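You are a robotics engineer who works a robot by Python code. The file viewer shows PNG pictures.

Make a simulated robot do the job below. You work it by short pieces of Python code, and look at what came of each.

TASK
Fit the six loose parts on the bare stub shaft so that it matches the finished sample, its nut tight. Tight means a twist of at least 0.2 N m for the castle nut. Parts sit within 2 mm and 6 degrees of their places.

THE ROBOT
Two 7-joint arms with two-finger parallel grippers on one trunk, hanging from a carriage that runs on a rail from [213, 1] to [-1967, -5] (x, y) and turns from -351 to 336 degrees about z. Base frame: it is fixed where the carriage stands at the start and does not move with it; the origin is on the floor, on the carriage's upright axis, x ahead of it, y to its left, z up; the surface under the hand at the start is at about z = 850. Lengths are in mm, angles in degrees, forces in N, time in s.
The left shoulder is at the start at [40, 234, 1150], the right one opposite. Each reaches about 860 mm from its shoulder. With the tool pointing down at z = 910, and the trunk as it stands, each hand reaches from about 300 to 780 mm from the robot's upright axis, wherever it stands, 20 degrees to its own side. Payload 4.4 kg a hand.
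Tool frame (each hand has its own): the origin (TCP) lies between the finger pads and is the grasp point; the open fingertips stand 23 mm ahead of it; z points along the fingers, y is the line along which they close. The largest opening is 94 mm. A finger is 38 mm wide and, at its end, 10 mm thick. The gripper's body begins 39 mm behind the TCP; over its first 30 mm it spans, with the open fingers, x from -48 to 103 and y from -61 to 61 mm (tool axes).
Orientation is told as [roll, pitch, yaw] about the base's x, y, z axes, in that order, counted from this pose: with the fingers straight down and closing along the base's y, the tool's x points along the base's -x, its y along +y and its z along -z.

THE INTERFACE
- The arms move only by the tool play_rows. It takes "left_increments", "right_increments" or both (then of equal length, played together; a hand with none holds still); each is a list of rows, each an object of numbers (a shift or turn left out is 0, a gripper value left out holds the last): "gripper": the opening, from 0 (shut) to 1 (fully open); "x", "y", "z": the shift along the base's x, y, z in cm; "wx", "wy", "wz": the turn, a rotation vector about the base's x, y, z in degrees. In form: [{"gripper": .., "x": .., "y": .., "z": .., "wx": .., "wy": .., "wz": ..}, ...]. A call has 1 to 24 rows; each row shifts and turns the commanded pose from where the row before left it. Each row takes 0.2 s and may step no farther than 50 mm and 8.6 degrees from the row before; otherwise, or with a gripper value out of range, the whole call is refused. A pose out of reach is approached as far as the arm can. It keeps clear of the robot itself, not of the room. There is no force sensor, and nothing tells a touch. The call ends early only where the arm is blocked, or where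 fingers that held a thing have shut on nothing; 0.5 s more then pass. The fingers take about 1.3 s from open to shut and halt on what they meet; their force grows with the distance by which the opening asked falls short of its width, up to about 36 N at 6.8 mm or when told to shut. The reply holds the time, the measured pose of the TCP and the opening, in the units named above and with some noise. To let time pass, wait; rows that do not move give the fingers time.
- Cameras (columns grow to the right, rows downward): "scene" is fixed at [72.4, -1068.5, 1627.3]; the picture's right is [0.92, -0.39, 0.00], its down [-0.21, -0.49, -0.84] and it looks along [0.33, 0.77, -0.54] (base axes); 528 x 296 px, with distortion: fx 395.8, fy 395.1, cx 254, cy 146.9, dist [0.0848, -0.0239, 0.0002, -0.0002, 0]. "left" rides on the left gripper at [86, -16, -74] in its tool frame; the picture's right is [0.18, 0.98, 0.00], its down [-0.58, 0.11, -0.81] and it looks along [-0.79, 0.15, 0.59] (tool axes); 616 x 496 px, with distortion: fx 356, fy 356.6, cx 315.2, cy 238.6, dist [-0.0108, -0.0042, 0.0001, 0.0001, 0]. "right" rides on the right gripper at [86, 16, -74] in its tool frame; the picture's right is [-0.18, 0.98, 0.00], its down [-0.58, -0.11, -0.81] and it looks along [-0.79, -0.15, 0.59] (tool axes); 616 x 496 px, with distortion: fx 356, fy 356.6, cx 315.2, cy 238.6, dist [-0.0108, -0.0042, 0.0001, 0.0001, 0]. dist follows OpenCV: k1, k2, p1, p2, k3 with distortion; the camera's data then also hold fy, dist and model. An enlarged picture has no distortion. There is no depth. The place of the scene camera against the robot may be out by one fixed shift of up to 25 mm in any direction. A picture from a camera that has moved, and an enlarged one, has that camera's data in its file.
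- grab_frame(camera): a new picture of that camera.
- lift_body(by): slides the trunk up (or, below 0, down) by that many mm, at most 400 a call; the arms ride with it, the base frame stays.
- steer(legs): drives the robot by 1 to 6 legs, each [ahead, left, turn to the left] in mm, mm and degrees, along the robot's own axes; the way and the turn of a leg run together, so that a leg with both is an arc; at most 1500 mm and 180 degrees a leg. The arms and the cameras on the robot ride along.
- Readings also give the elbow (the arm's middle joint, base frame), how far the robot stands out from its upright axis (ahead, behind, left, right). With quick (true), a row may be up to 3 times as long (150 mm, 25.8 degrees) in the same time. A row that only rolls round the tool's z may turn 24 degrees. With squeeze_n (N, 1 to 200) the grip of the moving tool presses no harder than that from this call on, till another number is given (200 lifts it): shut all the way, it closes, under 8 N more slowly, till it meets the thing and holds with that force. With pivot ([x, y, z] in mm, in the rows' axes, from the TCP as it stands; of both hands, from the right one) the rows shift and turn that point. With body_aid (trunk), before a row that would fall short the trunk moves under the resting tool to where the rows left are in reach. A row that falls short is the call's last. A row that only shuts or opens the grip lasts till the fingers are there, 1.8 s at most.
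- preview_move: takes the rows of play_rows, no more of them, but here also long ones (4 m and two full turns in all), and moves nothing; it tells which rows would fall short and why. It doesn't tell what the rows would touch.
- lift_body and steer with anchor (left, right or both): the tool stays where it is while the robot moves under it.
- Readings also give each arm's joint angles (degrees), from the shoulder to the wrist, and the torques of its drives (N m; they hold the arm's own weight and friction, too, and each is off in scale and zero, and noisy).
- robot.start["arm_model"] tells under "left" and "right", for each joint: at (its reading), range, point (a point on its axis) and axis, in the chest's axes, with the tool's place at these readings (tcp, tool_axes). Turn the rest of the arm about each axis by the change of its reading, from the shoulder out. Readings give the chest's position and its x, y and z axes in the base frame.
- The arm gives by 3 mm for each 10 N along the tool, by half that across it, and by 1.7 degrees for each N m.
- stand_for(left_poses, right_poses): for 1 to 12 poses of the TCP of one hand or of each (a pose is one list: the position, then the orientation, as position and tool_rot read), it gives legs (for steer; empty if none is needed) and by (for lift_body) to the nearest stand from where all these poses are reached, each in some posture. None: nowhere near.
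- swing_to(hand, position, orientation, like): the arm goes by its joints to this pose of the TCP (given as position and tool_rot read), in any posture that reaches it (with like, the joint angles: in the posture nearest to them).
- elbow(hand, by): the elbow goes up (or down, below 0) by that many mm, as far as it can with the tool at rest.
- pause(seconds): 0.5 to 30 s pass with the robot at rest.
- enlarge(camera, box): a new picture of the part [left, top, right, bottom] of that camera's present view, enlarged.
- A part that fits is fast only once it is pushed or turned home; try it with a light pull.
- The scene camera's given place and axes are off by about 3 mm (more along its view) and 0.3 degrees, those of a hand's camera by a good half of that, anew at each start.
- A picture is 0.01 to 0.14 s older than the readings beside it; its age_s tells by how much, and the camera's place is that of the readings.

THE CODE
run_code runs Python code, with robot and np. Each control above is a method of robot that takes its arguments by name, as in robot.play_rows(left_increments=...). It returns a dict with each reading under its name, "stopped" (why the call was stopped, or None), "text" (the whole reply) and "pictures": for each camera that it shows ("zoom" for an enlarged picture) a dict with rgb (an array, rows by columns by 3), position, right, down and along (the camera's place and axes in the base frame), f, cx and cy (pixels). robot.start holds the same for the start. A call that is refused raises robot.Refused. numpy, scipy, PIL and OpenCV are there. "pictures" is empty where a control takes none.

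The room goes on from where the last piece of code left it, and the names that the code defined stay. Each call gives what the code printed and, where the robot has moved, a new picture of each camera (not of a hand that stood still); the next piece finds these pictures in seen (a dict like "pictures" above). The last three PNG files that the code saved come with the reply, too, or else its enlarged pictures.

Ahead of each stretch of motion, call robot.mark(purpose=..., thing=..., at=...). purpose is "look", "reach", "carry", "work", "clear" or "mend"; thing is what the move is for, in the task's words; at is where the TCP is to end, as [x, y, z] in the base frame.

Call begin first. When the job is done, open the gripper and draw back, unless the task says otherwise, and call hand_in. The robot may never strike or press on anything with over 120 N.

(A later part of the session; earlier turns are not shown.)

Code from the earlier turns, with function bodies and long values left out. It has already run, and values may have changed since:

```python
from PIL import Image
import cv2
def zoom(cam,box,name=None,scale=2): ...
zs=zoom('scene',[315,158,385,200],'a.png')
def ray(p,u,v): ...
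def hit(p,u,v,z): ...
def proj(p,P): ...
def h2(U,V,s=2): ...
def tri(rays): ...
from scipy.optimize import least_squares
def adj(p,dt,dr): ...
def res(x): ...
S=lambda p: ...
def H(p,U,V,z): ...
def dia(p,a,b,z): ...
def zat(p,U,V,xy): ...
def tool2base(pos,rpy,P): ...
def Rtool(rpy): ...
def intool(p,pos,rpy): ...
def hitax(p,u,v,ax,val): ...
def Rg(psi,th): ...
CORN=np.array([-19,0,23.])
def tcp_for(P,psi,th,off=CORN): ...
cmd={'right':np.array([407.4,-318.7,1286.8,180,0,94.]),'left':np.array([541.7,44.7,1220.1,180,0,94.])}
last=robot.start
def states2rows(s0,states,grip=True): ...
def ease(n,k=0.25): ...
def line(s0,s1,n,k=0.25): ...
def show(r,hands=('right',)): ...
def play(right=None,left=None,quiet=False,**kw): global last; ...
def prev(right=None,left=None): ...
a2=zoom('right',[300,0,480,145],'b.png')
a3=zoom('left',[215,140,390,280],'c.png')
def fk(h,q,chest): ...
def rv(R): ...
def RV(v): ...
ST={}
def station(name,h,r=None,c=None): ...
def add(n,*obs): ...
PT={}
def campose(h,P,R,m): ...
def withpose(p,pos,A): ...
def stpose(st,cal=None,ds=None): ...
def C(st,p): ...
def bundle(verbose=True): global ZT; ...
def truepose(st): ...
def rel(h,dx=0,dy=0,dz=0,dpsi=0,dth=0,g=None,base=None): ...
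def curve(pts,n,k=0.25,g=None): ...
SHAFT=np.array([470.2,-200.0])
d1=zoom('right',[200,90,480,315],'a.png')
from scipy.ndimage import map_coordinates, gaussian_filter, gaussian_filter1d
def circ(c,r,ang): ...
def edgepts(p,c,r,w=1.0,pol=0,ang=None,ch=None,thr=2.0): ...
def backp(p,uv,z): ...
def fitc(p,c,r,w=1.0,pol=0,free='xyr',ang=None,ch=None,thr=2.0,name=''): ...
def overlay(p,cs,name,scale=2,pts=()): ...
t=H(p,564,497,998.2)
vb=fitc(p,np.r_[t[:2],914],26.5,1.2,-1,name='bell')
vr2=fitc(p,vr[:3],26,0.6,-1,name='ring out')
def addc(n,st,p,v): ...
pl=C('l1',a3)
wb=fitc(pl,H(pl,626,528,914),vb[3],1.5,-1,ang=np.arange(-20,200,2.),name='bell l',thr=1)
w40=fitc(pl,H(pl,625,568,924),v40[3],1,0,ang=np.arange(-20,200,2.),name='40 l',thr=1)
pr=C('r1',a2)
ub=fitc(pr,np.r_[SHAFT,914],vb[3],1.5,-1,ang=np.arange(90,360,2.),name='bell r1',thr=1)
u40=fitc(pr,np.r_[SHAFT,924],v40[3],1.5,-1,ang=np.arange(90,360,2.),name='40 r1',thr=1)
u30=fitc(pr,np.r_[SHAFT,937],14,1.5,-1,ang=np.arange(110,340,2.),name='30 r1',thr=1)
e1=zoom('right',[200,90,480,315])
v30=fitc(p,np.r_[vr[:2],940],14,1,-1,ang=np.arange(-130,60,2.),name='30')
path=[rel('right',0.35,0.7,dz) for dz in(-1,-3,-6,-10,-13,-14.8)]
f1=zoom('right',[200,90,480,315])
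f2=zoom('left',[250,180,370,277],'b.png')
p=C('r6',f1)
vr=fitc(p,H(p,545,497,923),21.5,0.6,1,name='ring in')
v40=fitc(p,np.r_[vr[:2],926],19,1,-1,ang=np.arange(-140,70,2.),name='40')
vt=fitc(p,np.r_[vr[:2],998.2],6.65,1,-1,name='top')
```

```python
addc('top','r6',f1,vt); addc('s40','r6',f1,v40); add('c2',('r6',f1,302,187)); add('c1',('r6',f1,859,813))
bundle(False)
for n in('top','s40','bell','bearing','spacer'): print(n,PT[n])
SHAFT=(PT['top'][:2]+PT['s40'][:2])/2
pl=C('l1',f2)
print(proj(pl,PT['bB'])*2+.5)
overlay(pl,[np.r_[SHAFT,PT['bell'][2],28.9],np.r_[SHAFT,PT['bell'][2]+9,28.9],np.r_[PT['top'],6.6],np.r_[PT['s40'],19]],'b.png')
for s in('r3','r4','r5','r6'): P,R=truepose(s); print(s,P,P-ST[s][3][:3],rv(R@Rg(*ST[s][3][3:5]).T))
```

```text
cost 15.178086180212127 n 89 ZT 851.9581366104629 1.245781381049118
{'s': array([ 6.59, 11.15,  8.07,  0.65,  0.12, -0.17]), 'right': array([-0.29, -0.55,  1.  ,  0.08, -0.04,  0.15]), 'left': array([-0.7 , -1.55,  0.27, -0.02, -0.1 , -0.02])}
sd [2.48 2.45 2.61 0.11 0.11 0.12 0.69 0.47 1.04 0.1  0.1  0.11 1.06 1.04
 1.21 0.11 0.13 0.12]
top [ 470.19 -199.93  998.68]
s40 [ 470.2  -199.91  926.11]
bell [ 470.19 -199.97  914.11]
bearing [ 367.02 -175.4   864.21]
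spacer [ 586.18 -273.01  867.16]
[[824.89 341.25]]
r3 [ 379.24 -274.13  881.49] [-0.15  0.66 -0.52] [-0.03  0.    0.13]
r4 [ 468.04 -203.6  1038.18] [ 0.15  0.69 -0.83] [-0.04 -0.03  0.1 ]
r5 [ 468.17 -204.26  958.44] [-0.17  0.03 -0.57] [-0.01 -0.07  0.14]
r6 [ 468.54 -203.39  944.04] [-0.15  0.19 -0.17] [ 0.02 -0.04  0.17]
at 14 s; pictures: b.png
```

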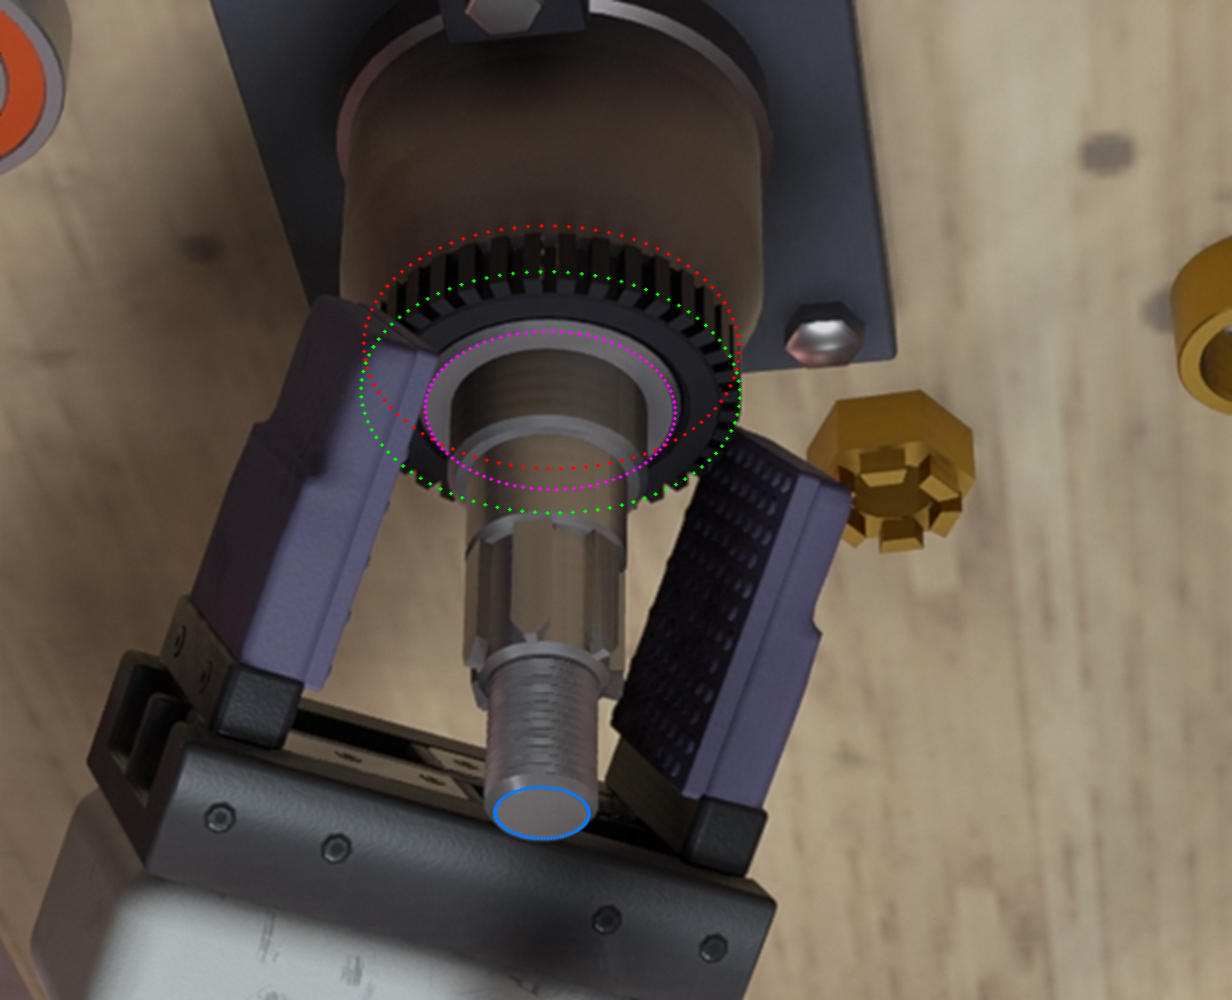

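```python
def boxpts(x,y,z,st=4):
    g=[np.linspace(a,b,max(2,int(abs(b-a)/st)+1)) for a,b in(x,y,z)]; return np.array(np.meshgrid(*g)).reshape(3,-1).T
def handpts(op,h='right'):
    o=op/2; sg=1 if h=='right' else -1; L=[]
    for s in(1,-1): L+= [boxpts((-19,19),(s*o,s*(o+11)),(0,23)),boxpts((-20,20),(s*o,s*(o+15)),(-55,0))]
    L+=[boxpts((-26,26),(-50,50),(-63,-39)),boxpts((-48,30),(-50,50),(-110,-63),6),boxpts((66,110),(sg*16-18,sg*16+18),(-100,-58),6)]
    return np.vstack(L)
def clearance(states,obs,h='right',op=None,s0=None):
    out=[]; a=cmd[h] if s0 is None else s0
    for b in states:
        m=(1e9,'')
        for t in(.34,.67,1):
            s=a+(b-a)*t; P=s[:3]+handpts(b[5] if op is None else op,h)@Rg(*s[3:5]).T
            for n,c,r,zt in obs:
                dr=np.linalg.norm(P[:,:2]-c,axis=1)-r if np.isscalar(r) else (abs(P[:,:2]-c)-r).max(1)
                dz=P[:,2]-zt; d=np.where((dr>0)&(dz>0),np.hypot(dr,dz),np.maximum(dr,dz)).min()
                if d<m[0]: m=(round(float(d),1),n)
        out.append(m);a=b
    return out
SAM=PT['samtop'][:2]
OBS=[('bell',SHAFT,33.5,906),('ring',SHAFT,29,926),('s30',SHAFT,15,940),('spl',SHAFT,12,976),('thr',SHAFT,8,999),('plate',SHAFT,np.array([50,70]),868),('clamp',SHAFT,np.array([11,56]),886),
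     ('sample',SAM,34,1002),('splate',SAM,np.array([50,70]),886)]
robot.mark(purpose='work',thing='toothed ring pressed home',at=list(map(float,rel('right',0,0,-2)[:3])))
play(right=[rel('right',0,0,-2)])
f3=zoom('left',[250,180,370,277])
def cs(P,psi,g,th=48): return np.r_[tcp_for(P,psi,th),psi,th,g]
sO=rel('right',0,0,0,g=69)
tgt=cs([367.0,-175.6,871],70,69)
path=[sO]+curve([sO,cs([427,-261,930],55,69),cs([370,-245,915],66,69),cs([367,-180,892],70,69),tgt],10)
print(clearance(path,OBS)); prev(right=path)
overlay(C('l1',f3),[np.r_[SHAFT,PT['bell'][2],28.9],np.r_[SHAFT,PT['bell'][2]+9,28.9],np.r_[PT['top'],6.6],np.r_[PT['s40'],19]],'b.png')
overlay(C('s',zs),[np.r_[SAM,914.1,28.9],np.r_[SAM,923.1,28.9],np.r_[SAM,998.7,6.6],np.r_[SAM,939.1,27.5]],'a.png')
```

```text
right t 14.3 stop None pos [468.8, -202.9, 941.9] rot [0.1, 48.1, -124.7] open 56.7
  err [ 0.11  0.69 -0.31] [ 0.04 -0.11  0.23] q [94.4, 64.5, -113.9, 125.2, -111.9, 25.2, 14.9] tau [8.3, 0.49, 10.83, -0.75, -0.13, -0.21, 0.04] elb [226.2, -559.0, 1150.9] chest [-0.9, 0.2, 1151.7]
[(4.6, 'ring'), (4.7, 'ring'), (6.0, 'ring'), (13.5, 'ring'), (26.4, 'ring'), (34.5, 'ring'), (29.5, 'ring'), (22.7, 'ring'), (21.4, 'ring'), (15.6, 'plate'), (10.9, 'plate')]
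every row is in reach
at 14 s; pictures: scene, b.png, a.png
```

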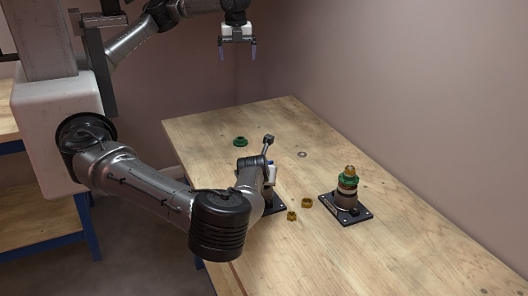

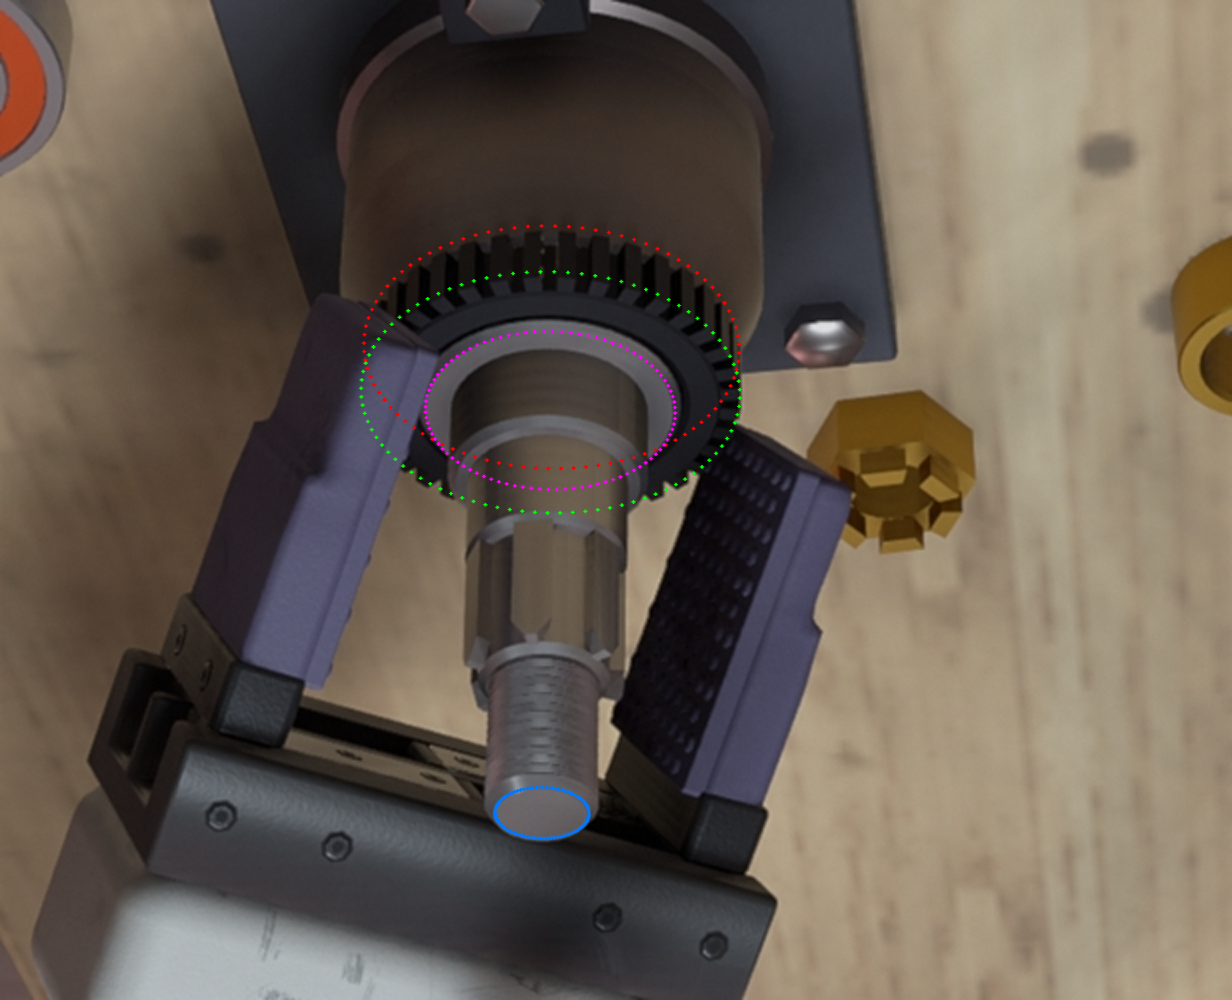

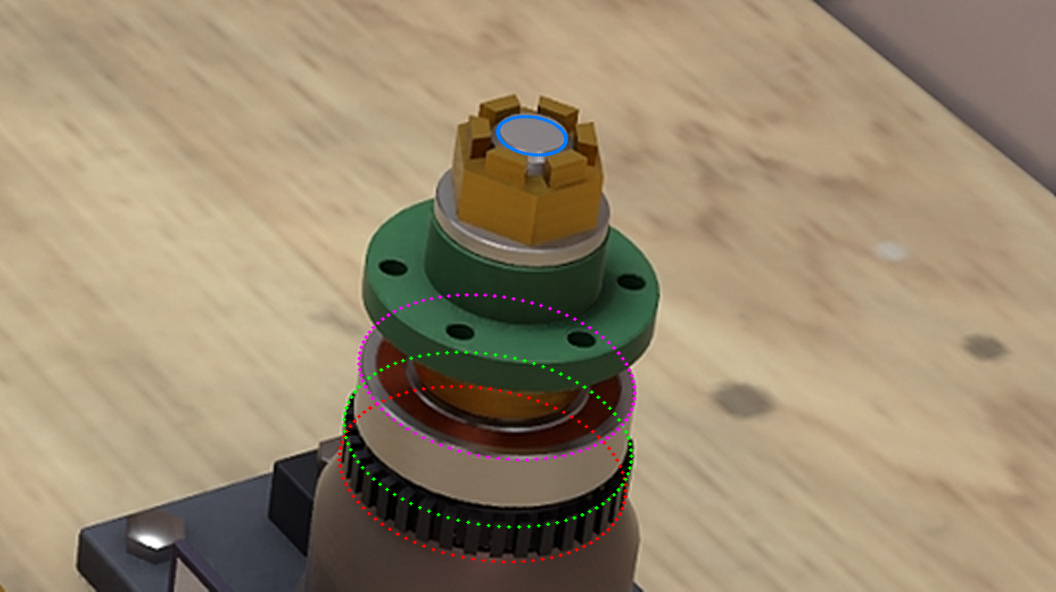

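```python
robot.mark(purpose='clear',thing='toothed ring',at=list(map(float,sO[:3])))
sO=rel('right',0,0,2,g=69)
play(right=[sO],quiet=True)
robot.mark(purpose='reach',thing='bearing',at=list(map(float,cs([367,-175.6,853],70,69)[:3])))
print(last['right_opening'])
path=curve([sO,cs([427,-261,930],55,69),cs([370,-245,915],66,69),cs([367,-180,892],70,69),tgt],10)
r7=play(right=path); station('r7','right')
g1=zoom('right',[200,90,480,315])
g2=zoom('left',[205,140,365,269],'b.png')
p=C('r7',g1)
RED=(1,-.5,-.5)
vo=fitc(p,PT['bearing'],24.5,1.5,-1,ch=RED,name='seal out'); vi=fitc(p,vo[:3],18,1.5,1,ch=RED,name='seal in')
overlay(p,[vo,vi],'a.png')
P,R=truepose('r7'); print('corner',P+R@CORN)
P4,R4=truepose('r6'); print('ring in tool',R4.T@(np.r_[SHAFT,923.4]-P4))
```

```text
68.8
right t 17.6 stop None pos [366.4, -178.6, 899.1] rot [0.1, 48.2, -110.2] open 68.8
  err [ 0.9   1.11 -1.41] [ 0.16 -0.13 -0.27] q [87.5, 67.9, -117.9, 136.0, -118.8, 22.3, 6.9] tau [7.32, 1.3, 9.76, 1.21, 0.06, -0.69, -0.05] elb [206.2, -571.9, 1127.7] chest [0.4, -0.3, 1150.9]
seal out fit [ 366.76 -176.19  864.21   24.15] n 120 inl 120 mad 0.015
seal in fit [ 366.88 -176.2   864.21   18.45] n 120 inl 116 mad 0.021
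corner [ 367.62 -174.88  870.12]
ring in tool [-12.81  -0.63  16.62]
at 18 s; pictures: scene, right, b.png, a.png
```

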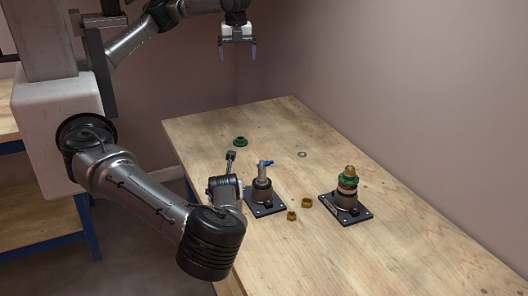

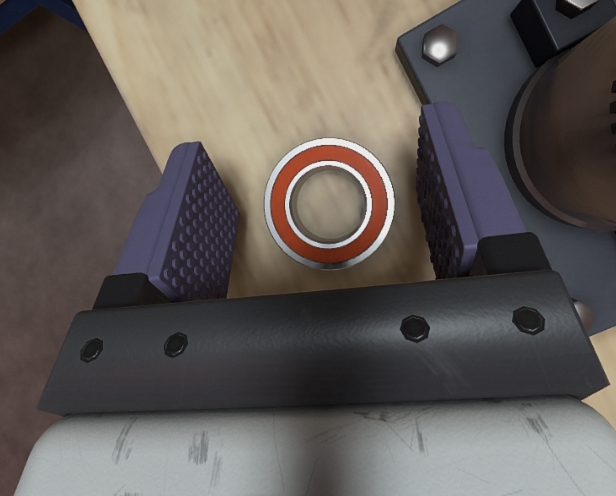

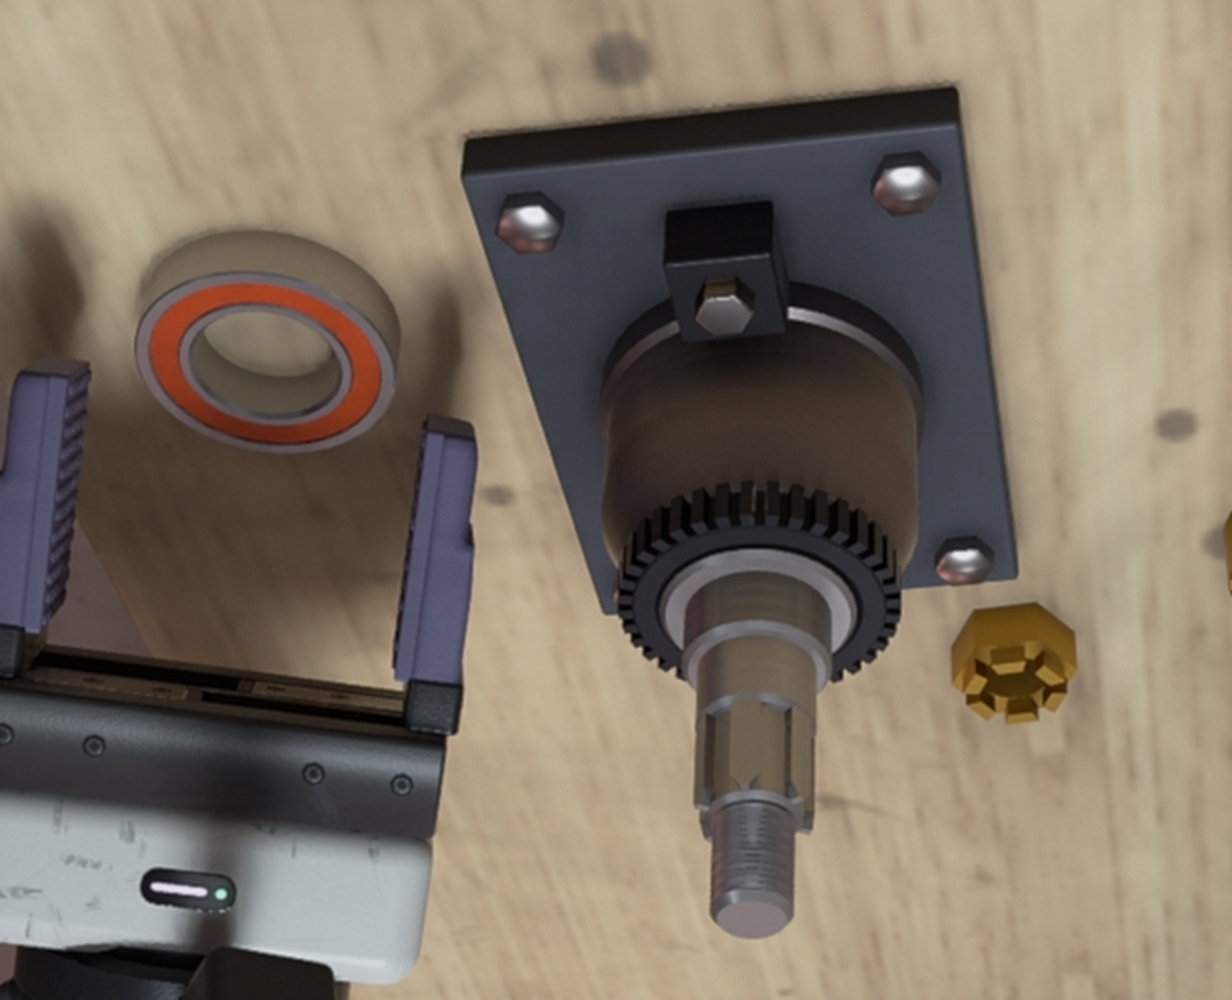

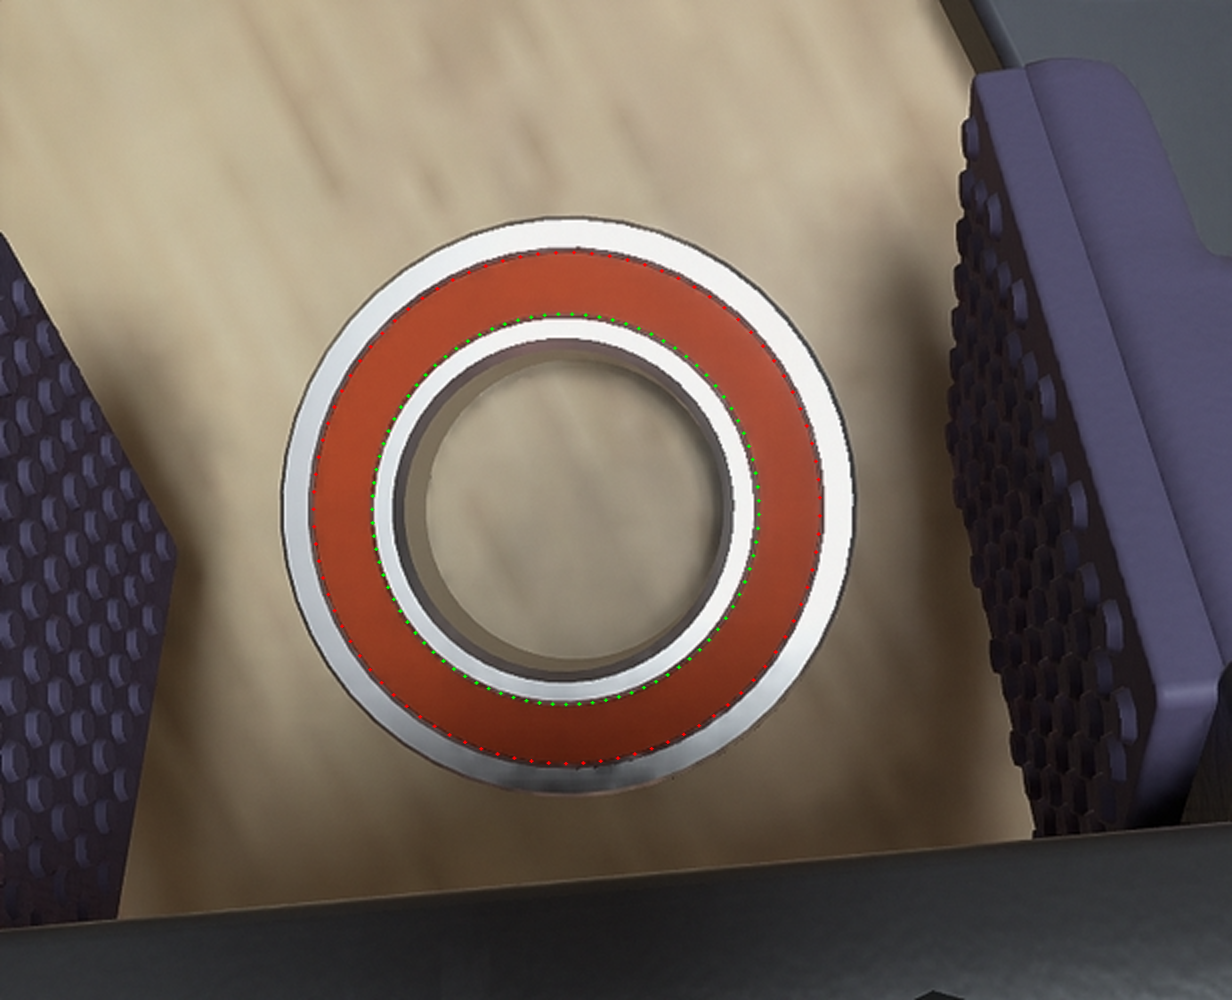

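```python
addc('bearing','r7',g1,vo)
sA=rel('right',-0.2,-1.4,-17.5)
r8=play(right=line(cmd['right'],sA,3,0.3)+[rel('right',g=0,base=sA)]); station('r8','right')
h1=zoom('right',[200,90,480,315]); p=C('r8',h1)
vo=fitc(p,PT['bearing'],24.2,2,-1,ch=RED,name='seal out')
assert 51<r8['right_opening']<56
d=SHAFT-vo[:2]; s0=cmd['right'].copy()
path=curve([s0,rel('right',0,0,165),rel('right',d[0]*.8,d[1]*.8,170),rel('right',d[0],d[1],155)],12)
robot.mark(purpose='carry',thing='bearing onto the stub shaft',at=list(map(float,rel('right',d[0],d[1],74)[:3])))
cl=clearance(path,OBS,op=55); print(cl); t=prev(right=path)['text']
if 'every row' in t and min(cl)[0]>5:
    r9=play(right=path); station('r9','right')
    i1=zoom('right',[200,90,480,315]); i2=zoom('left',[250,195,370,292],'b.png')
    p=C('r9',i1)
    vo=fitc(p,np.r_[SHAFT,864.2+155],24.2,2,-1,ch=RED,name='seal out')
    vt=fitc(p,np.r_[SHAFT,998.7],6.65,1.5,-1,name='top')
    overlay(p,[vo,vt],'a.png')
```

```text
right t 19.8 stop None pos [366.7, -179.3, 881.3] rot [0.2, 48.1, -109.8] open 53.9
  err [ 1.4   1.81 -1.71] [ 0.05 -0.16  0.05] q [84.8, 67.4, -117.9, 134.5, -120.8, 20.8, 6.3] tau [7.58, 1.35, 9.72, 1.47, 0.13, -0.66, -0.02] elb [208.6, -566.1, 1121.6] chest [0.4, -0.3, 1150.9]
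seal out fit [ 367.25 -175.26  864.21   24.24] n 120 inl 117 mad 0.020
[(13.0, 'plate'), (16.1, 'plate'), (24.6, 'plate'), (33.1, 'bell'), (36.5, 'ring'), (45.2, 'spl'), (41.3, 'thr'), (32.5, 'thr'), (22.4, 'thr'), (19.2, 'thr'), (17.5, 'thr'), (19.6, 'thr')]
every row is in reach
right t 22.6 stop None pos [468.2, -204.6, 1036.1] rot [0.2, 48.1, -109.8] open 53.9
  err [-0.04  1.18 -1.91] [ 0.05 -0.16  0.05] q [104.4, 66.1, -108.1, 122.1, -68.9, 37.2, -25.5] tau [10.0, -3.8, 13.11, -0.98, 0.26, -0.67, 0.07] elb [214.2, -564.6, 1187.3] chest [-0.2, -0.4, 1149.6]
seal out fit [ 469.34 -200.33 1019.2    24.17] n 120 inl 119 mad 0.020
top fit [ 470.81 -199.28  998.7     6.63] n 120 inl 120 mad 0.016
at 23 s; pictures: scene, right, b.png, a.png
```

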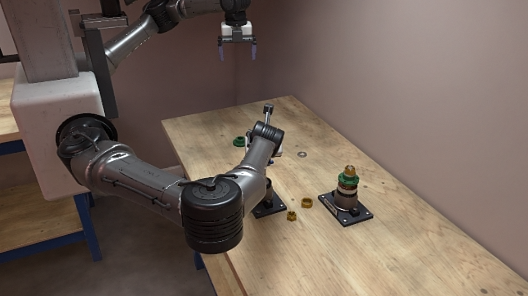

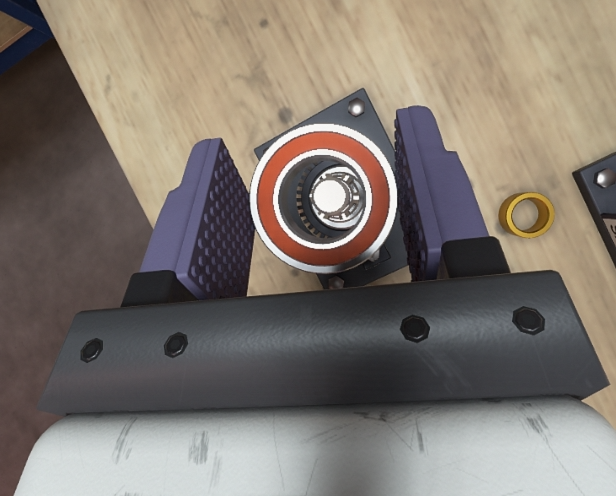

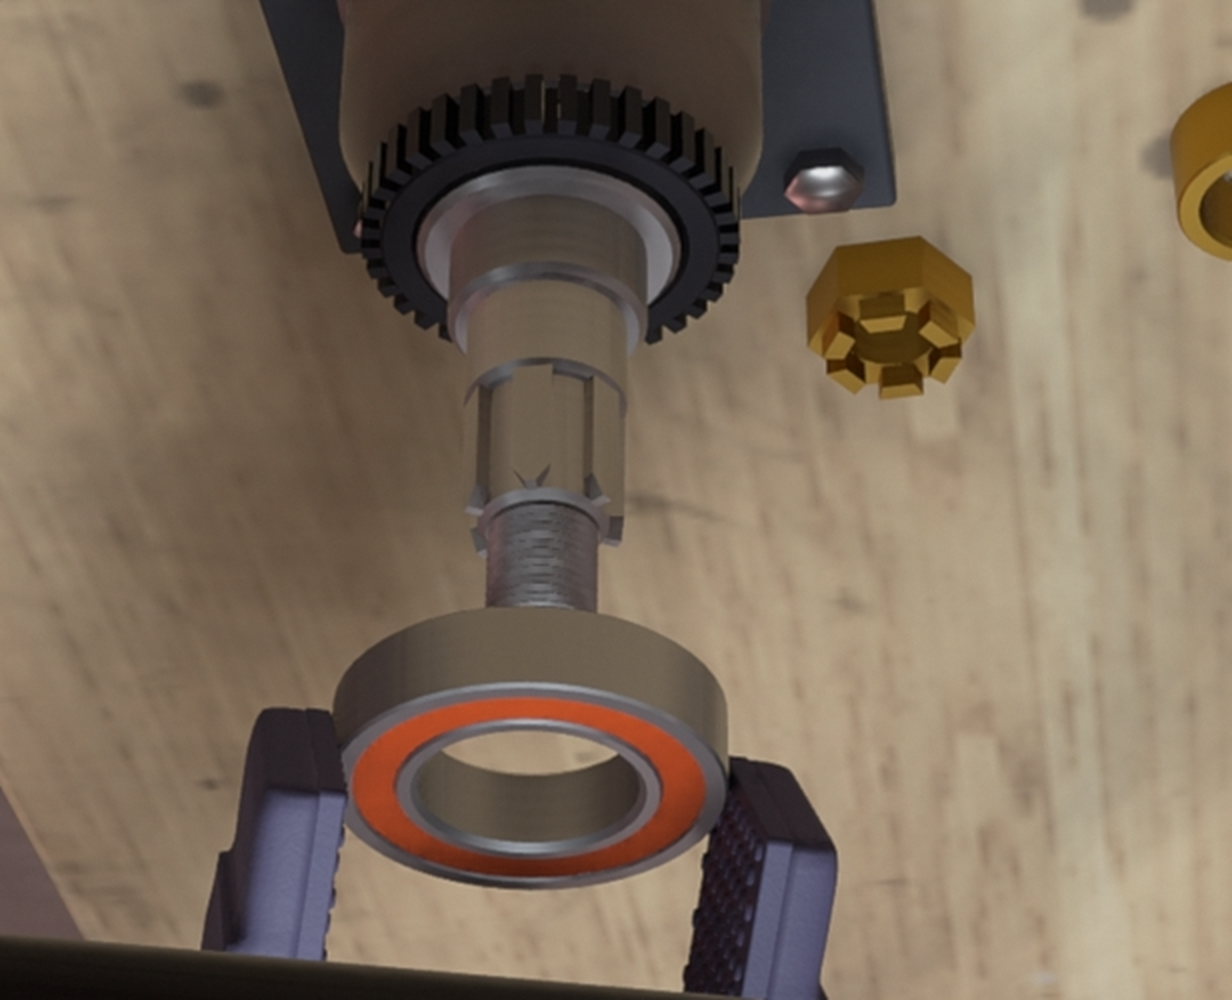

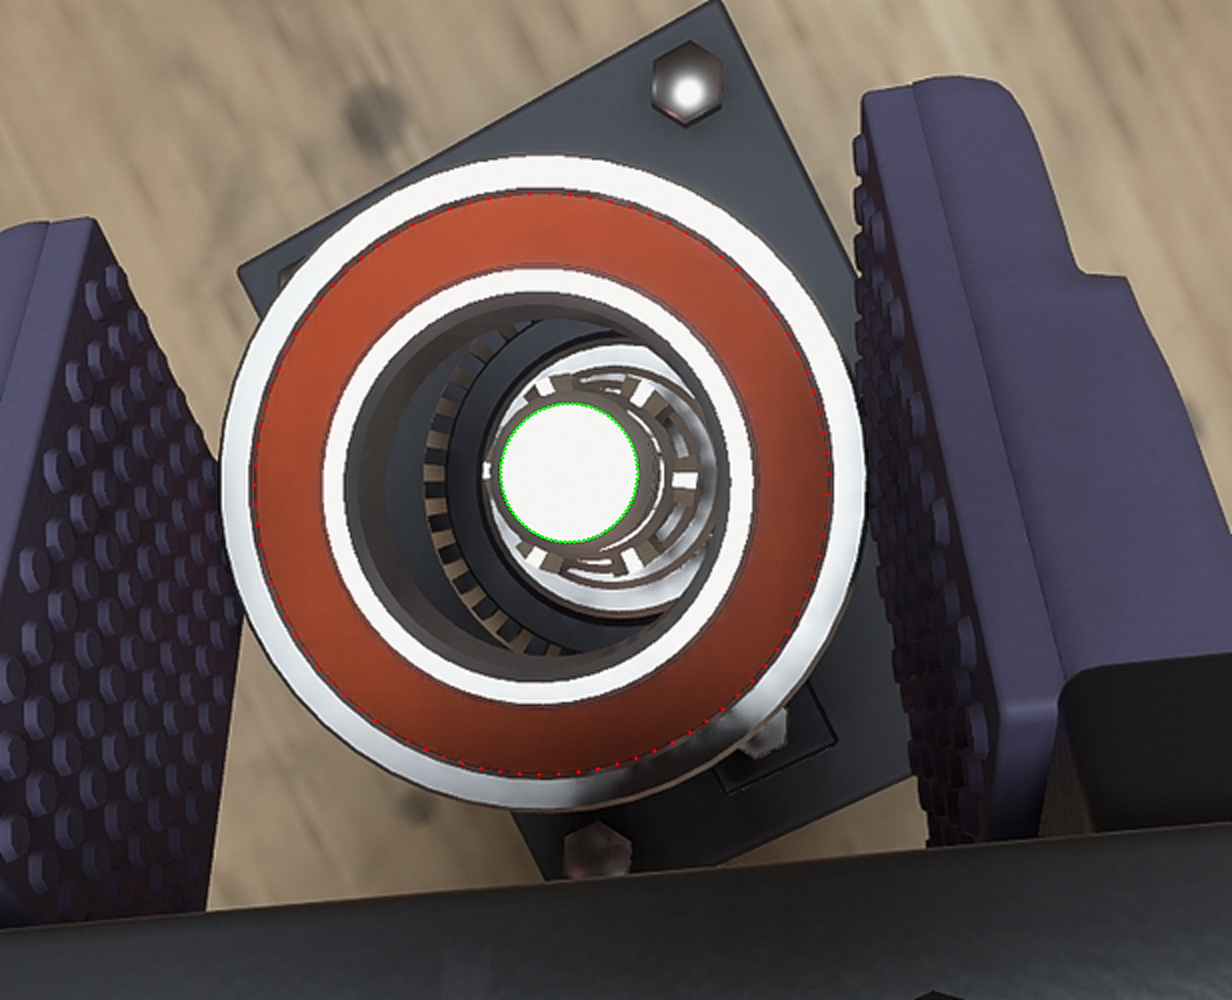

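```python
addc('top','r9',i1,vt); i3=zoom('right',[470,170,580,260]); i4=zoom('right',[290,160,390,241])
s0=cmd['right'].copy()
r10=play(right=curve([s0,rel('right',1.6,1.3,-15),rel('right',1.7,1.5,-64.5)],5,0.35)); station('r10','right')
j1=zoom('right',[200,90,480,315]); j2=zoom('left',[250,195,370,292],'b.png')
p=C('r10',j1)
vo=fitc(p,np.r_[SHAFT,864.2+90.5],24.2,2,-1,ch=RED,name='seal out')
vi=fitc(p,np.r_[vo[:2],865+90.5],16.3,0.8,1,name='inner race')
vt=fitc(p,np.r_[SHAFT,998.7],6.65,1.5,-1,name='top')
v30=fitc(p,np.r_[vt[:2],940],13.9,0.7,-1,ang=np.arange(-110,70,2.),name='30')
overlay(p,[vo,vt,vi,v30],'a.png')
```

```text
right t 24.1 stop None pos [469.7, -204.6, 972.3] rot [0.2, 48.1, -109.8] open 53.9
  err [-0.24 -0.32 -1.21] [ 0.05 -0.16  0.05] q [97.5, 64.5, -112.0, 120.4, -73.7, 29.7, -28.4] tau [9.78, -2.26, 13.35, -0.28, 0.28, -0.67, 0.07] elb [228.6, -562.1, 1165.3] chest [-0.1, -0.1, 1152.4]
seal out fit [ 471.32 -199.45  954.7    24.18] n 120 inl 111 mad 0.024
inner race fit [ 471.38 -199.44  955.5    16.22] n 89 inl 88 mad 0.012
top fit [ 470.   -199.72  998.7     6.64] n 120 inl 120 mad 0.013
30 fit [ 470.04 -199.74  940.     13.82] n 85 inl 84 mad 0.013
at 24 s; pictures: scene, right, b.png, a.png
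```

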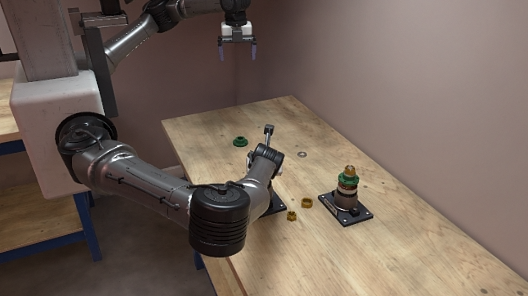

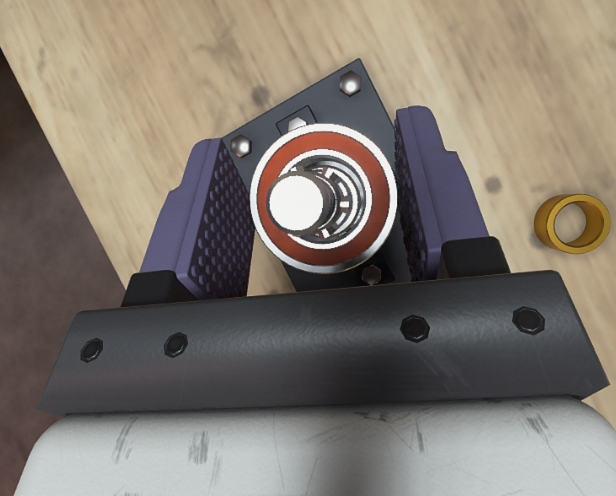

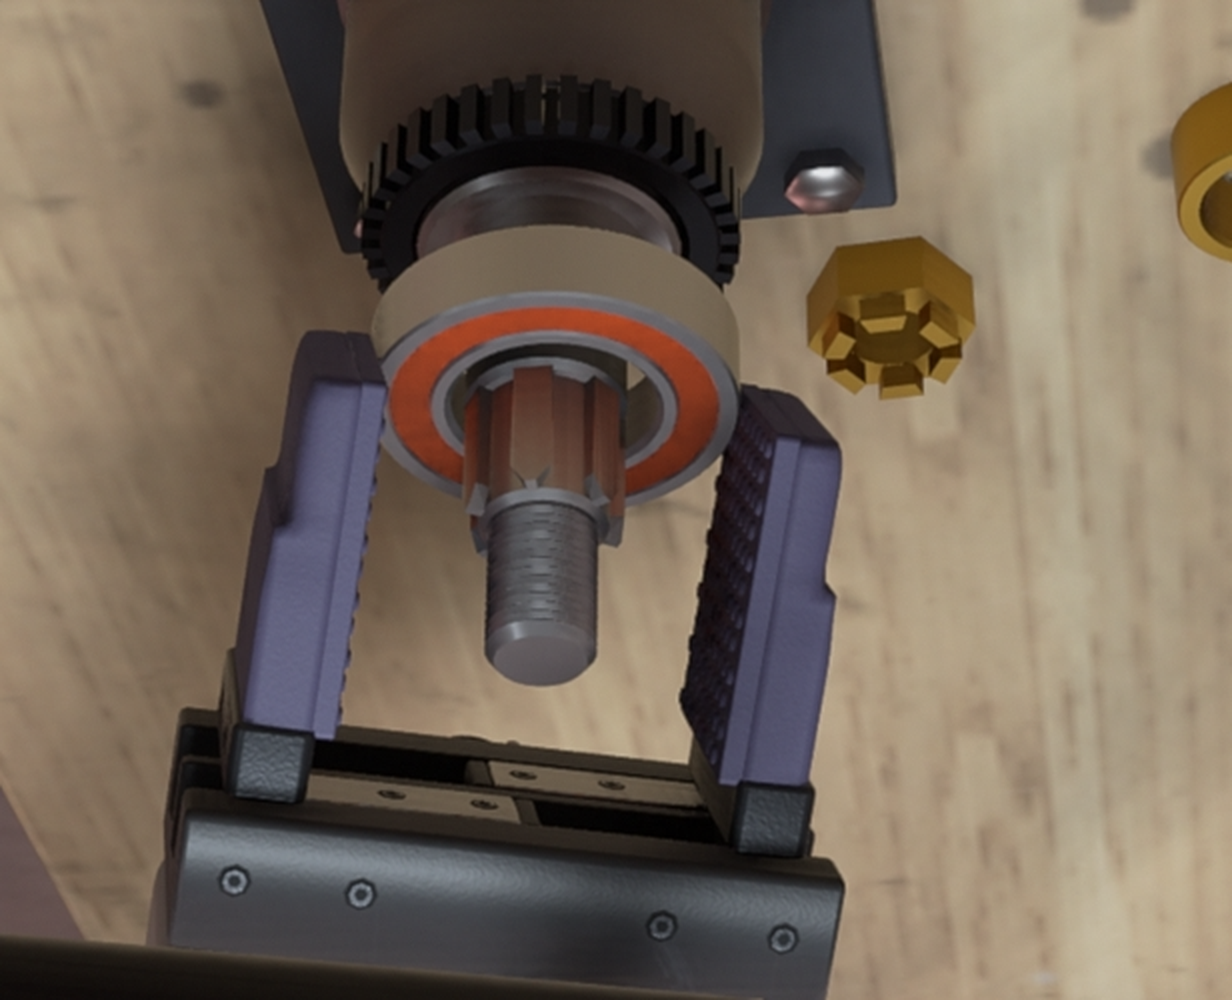

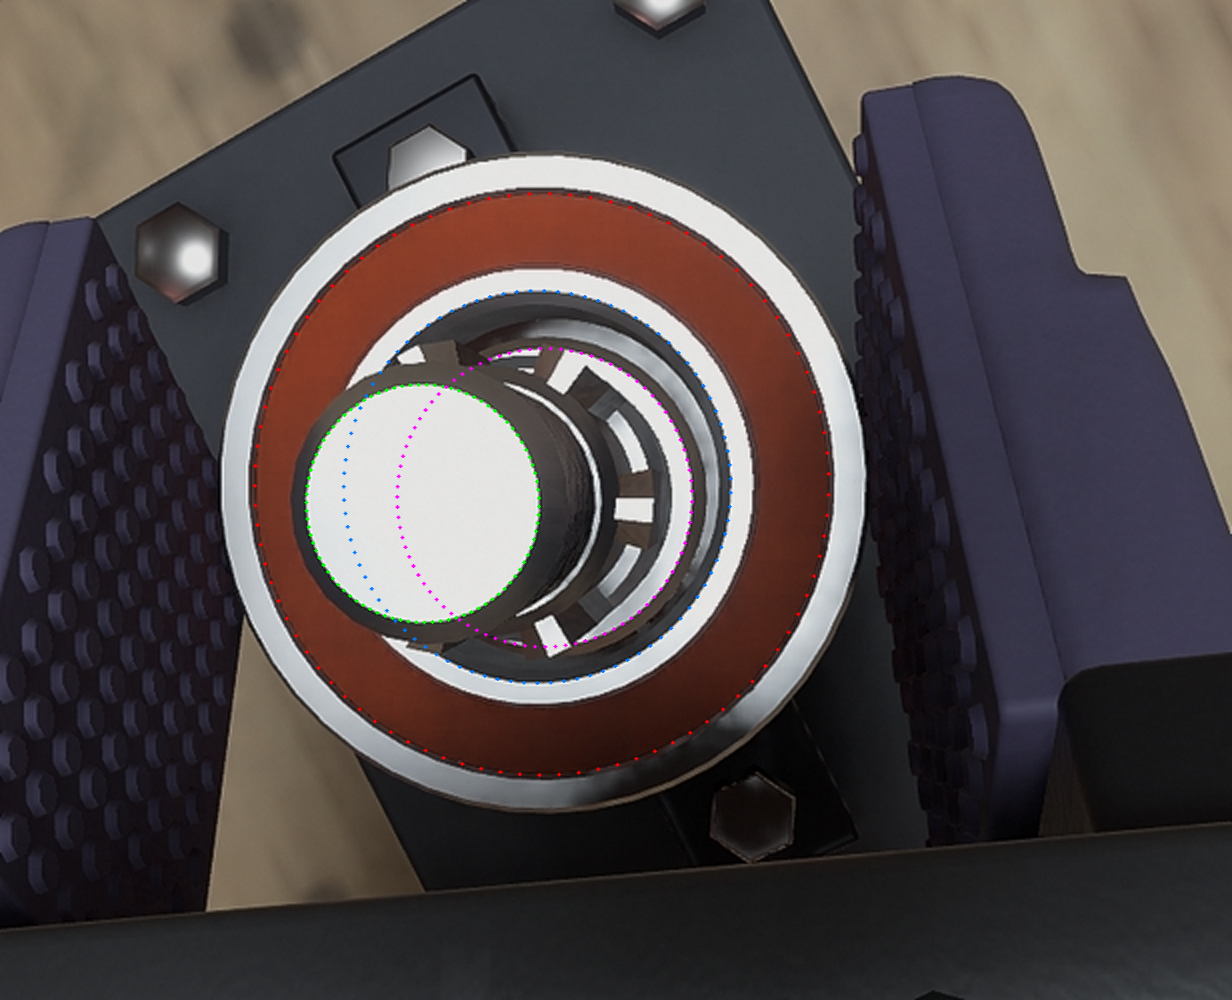

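```python
addc('top','r10',j1,vt); add('bC',('r10',j1,178,252)); add('c1',('r10',j1,753,817))
path=[rel('right',-1.3,-0.3,dz) for dz in(-0.5,-2,-5,-9,-13,-16,-18)]
r11=play(right=path); station('r11','right')
k1=zoom('right',[200,90,480,315]); k2=zoom('left',[250,180,370,277])
p=C('r11',k1)
vi=fitc(p,np.r_[SHAFT,939],16.3,1.2,1,ang=np.arange(-120,80,2.),name='inner race')
vt=fitc(p,np.r_[SHAFT,998.7],6.65,1.5,-1,name='top')
v30=fitc(p,np.r_[vt[:2],940],13.9,0.7,-1,ang=np.arange(-110,70,2.),name='30')
overlay(p,[vt,vi,v30],'a.png')
overlay(C('l1',k2),[np.r_[SHAFT,926.6,27.5],np.r_[SHAFT,938.6,27.5],np.r_[SHAFT,938.4,24.2],np.r_[PT['top'],6.6]],'b.png')
```

```text
right t 25.8 stop None pos [468.8, -203.2, 956.0] rot [0.2, 48.1, -109.8] open 53.9
  err [0.16 1.38 0.49] [ 0.05 -0.16  0.05] q [95.6, 64.2, -112.5, 120.1, -74.9, 28.1, -28.9] tau [9.01, -1.16, 12.29, -0.24, 0.29, -0.43, -0.03] elb [230.3, -561.3, 1160.2] chest [-0.1, -0.2, 1152.5]
inner race fit [ 470.08 -198.93  939.     16.19] n 100 inl 100 mad 0.010
top fit [ 470.32 -199.28  998.7     6.58] n 120 inl 120 mad 0.012
30 fit [ 470.29 -199.23  940.     13.77] n 80 inl 78 mad 0.012
at 26 s; pictures: scene, right, a.png, b.png
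```

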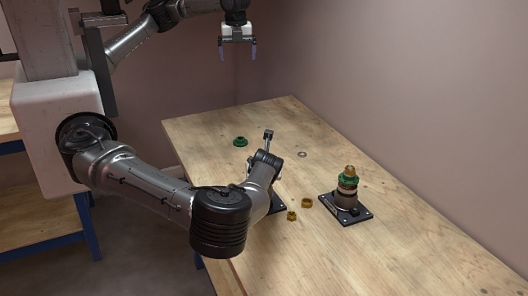

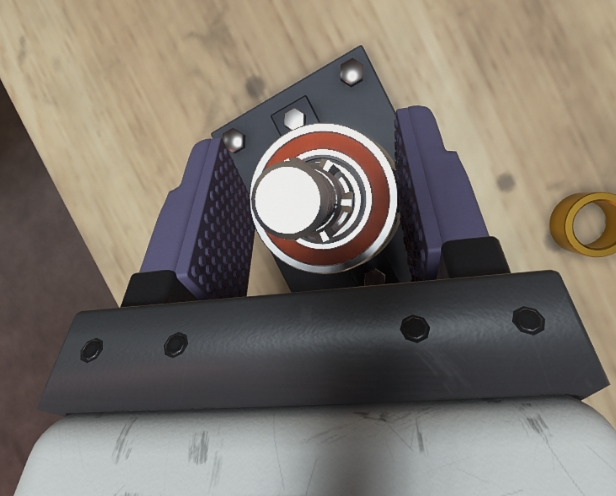

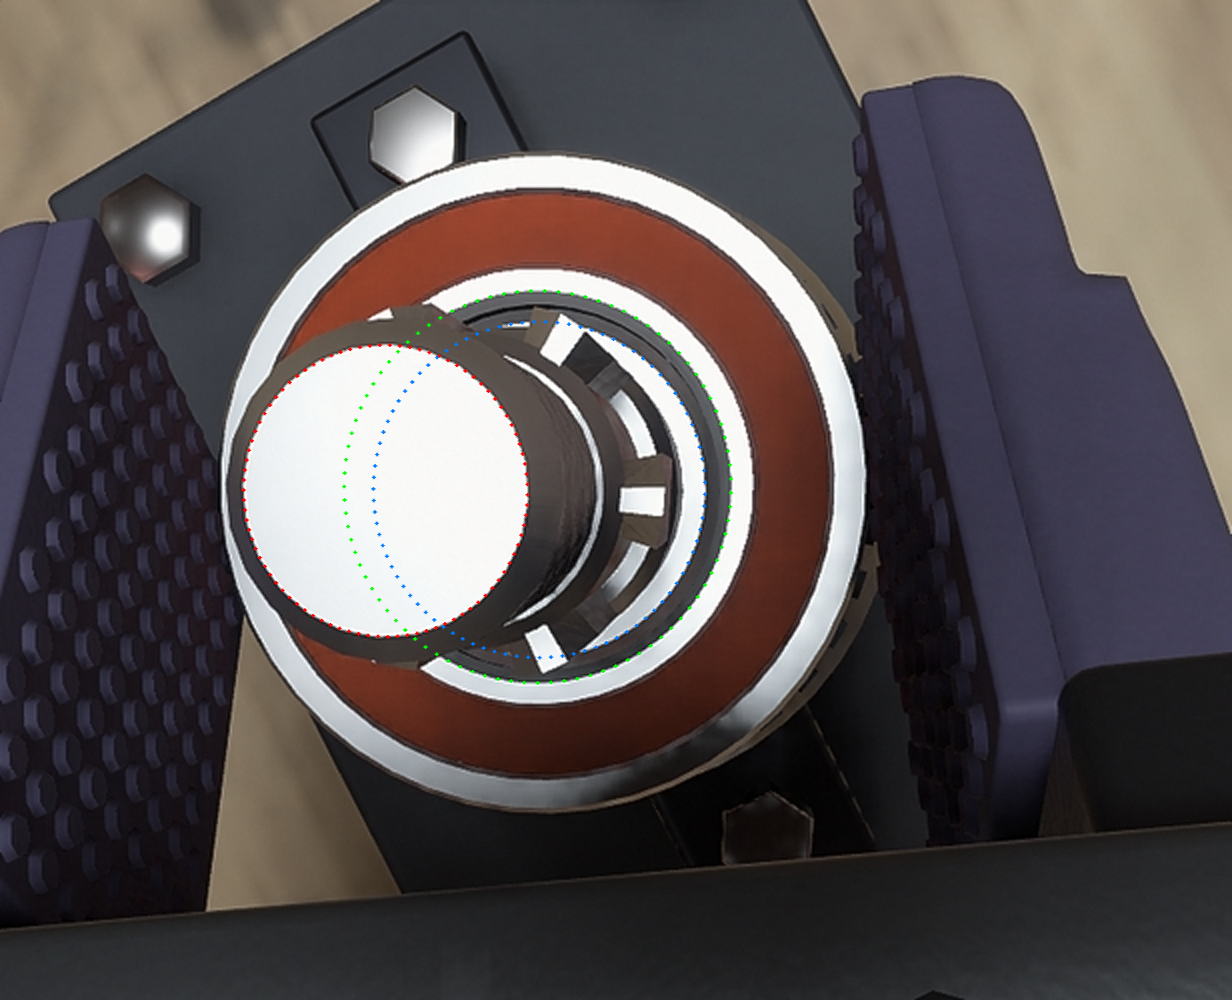

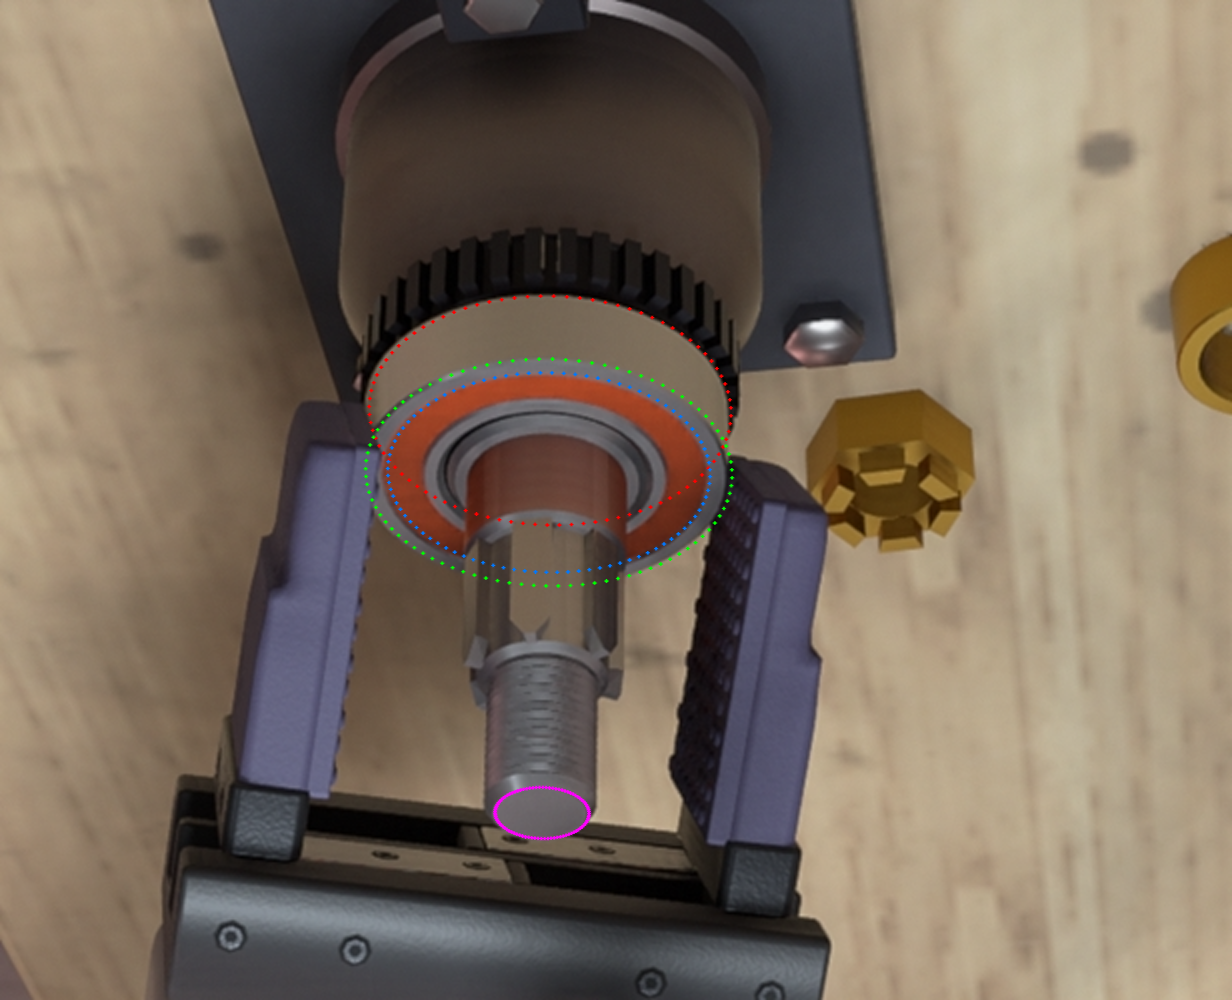

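```python
addc('top','r11',k1,vt); add('bC',('r11',k1,146,229)); add('c2',('r11',k1,412,135))
OBS[1]=('ring',SHAFT,29,939)
sO=rel('right',0,0,1.5,g=66)
path=curve([sO,cs([449,-262,940],68,66),cs([520,-300,930],60,66),cs([586,-276,905],55,66),cs([586.7,-273.4,874],55,48)],11)
for s in path[:4]: s[5]=66
cl=clearance([sO]+path,OBS); print(cl); t=prev(right=[sO]+path)['text']
assert 'every row' in t and min(cl)[0]>3
robot.mark(purpose='clear',thing='bearing',at=list(map(float,sO[:3])))
play(right=[sO],quiet=True); print(last['right_opening'])
robot.mark(purpose='reach',thing='spacer',at=list(map(float,cs([586.7,-273.4,855],55,48)[:3])))
r12=play(right=path); station('r12','right')
m1=zoom('right',[200,90,480,315]); m2=zoom('left',[260,160,420,289],'b.png')
p=C('r12',m1)
vo=fitc(p,PT['spacer'],16.8,1.5,-1,name='sp out'); vi=fitc(p,vo[:3],13.2,1.2,1,name='sp in')
overlay(p,[vo,vi],'a.png')
GC=np.array([-19,-0.63,23.])
P,R=truepose('r12'); print('corner',P+R@GC)
```

```text
[(3.9, 'ring'), (3.5, 'ring'), (3.4, 'ring'), (8.9, 'ring'), (18.5, 'ring'), (24.8, 'ring'), (29.4, 'ring'), (37.8, 'ring'), (47.3, 'plate'), (25.4, 'splate'), (12.4, 'splate'), (7.7, 'splate')]
every row is in reach
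66.0
right t 29.1 stop None pos [583.4, -276.2, 904.0] rot [0.0, 47.9, -125.1] open 48.1
  err [-0.79  0.79  0.49] [-0.08  0.06 -0.1 ] q [88.4, 58.7, -110.3, 96.4, -63.3, 24.9, -38.9] tau [12.04, 0.67, 13.02, -0.41, 0.21, -0.54, 0.11] elb [259.6, -538.7, 1133.2] chest [-0.1, 0.2, 1149.6]
sp out fit [ 585.77 -271.98  867.16   16.48] n 120 inl 120 mad 0.014
sp in fit [ 585.76 -271.97  867.16   13.2 ] n 120 inl 120 mad 0.012
corner [ 585.84 -272.69  874.14]
at 29 s; pictures: scene, right, b.png, a.png
```

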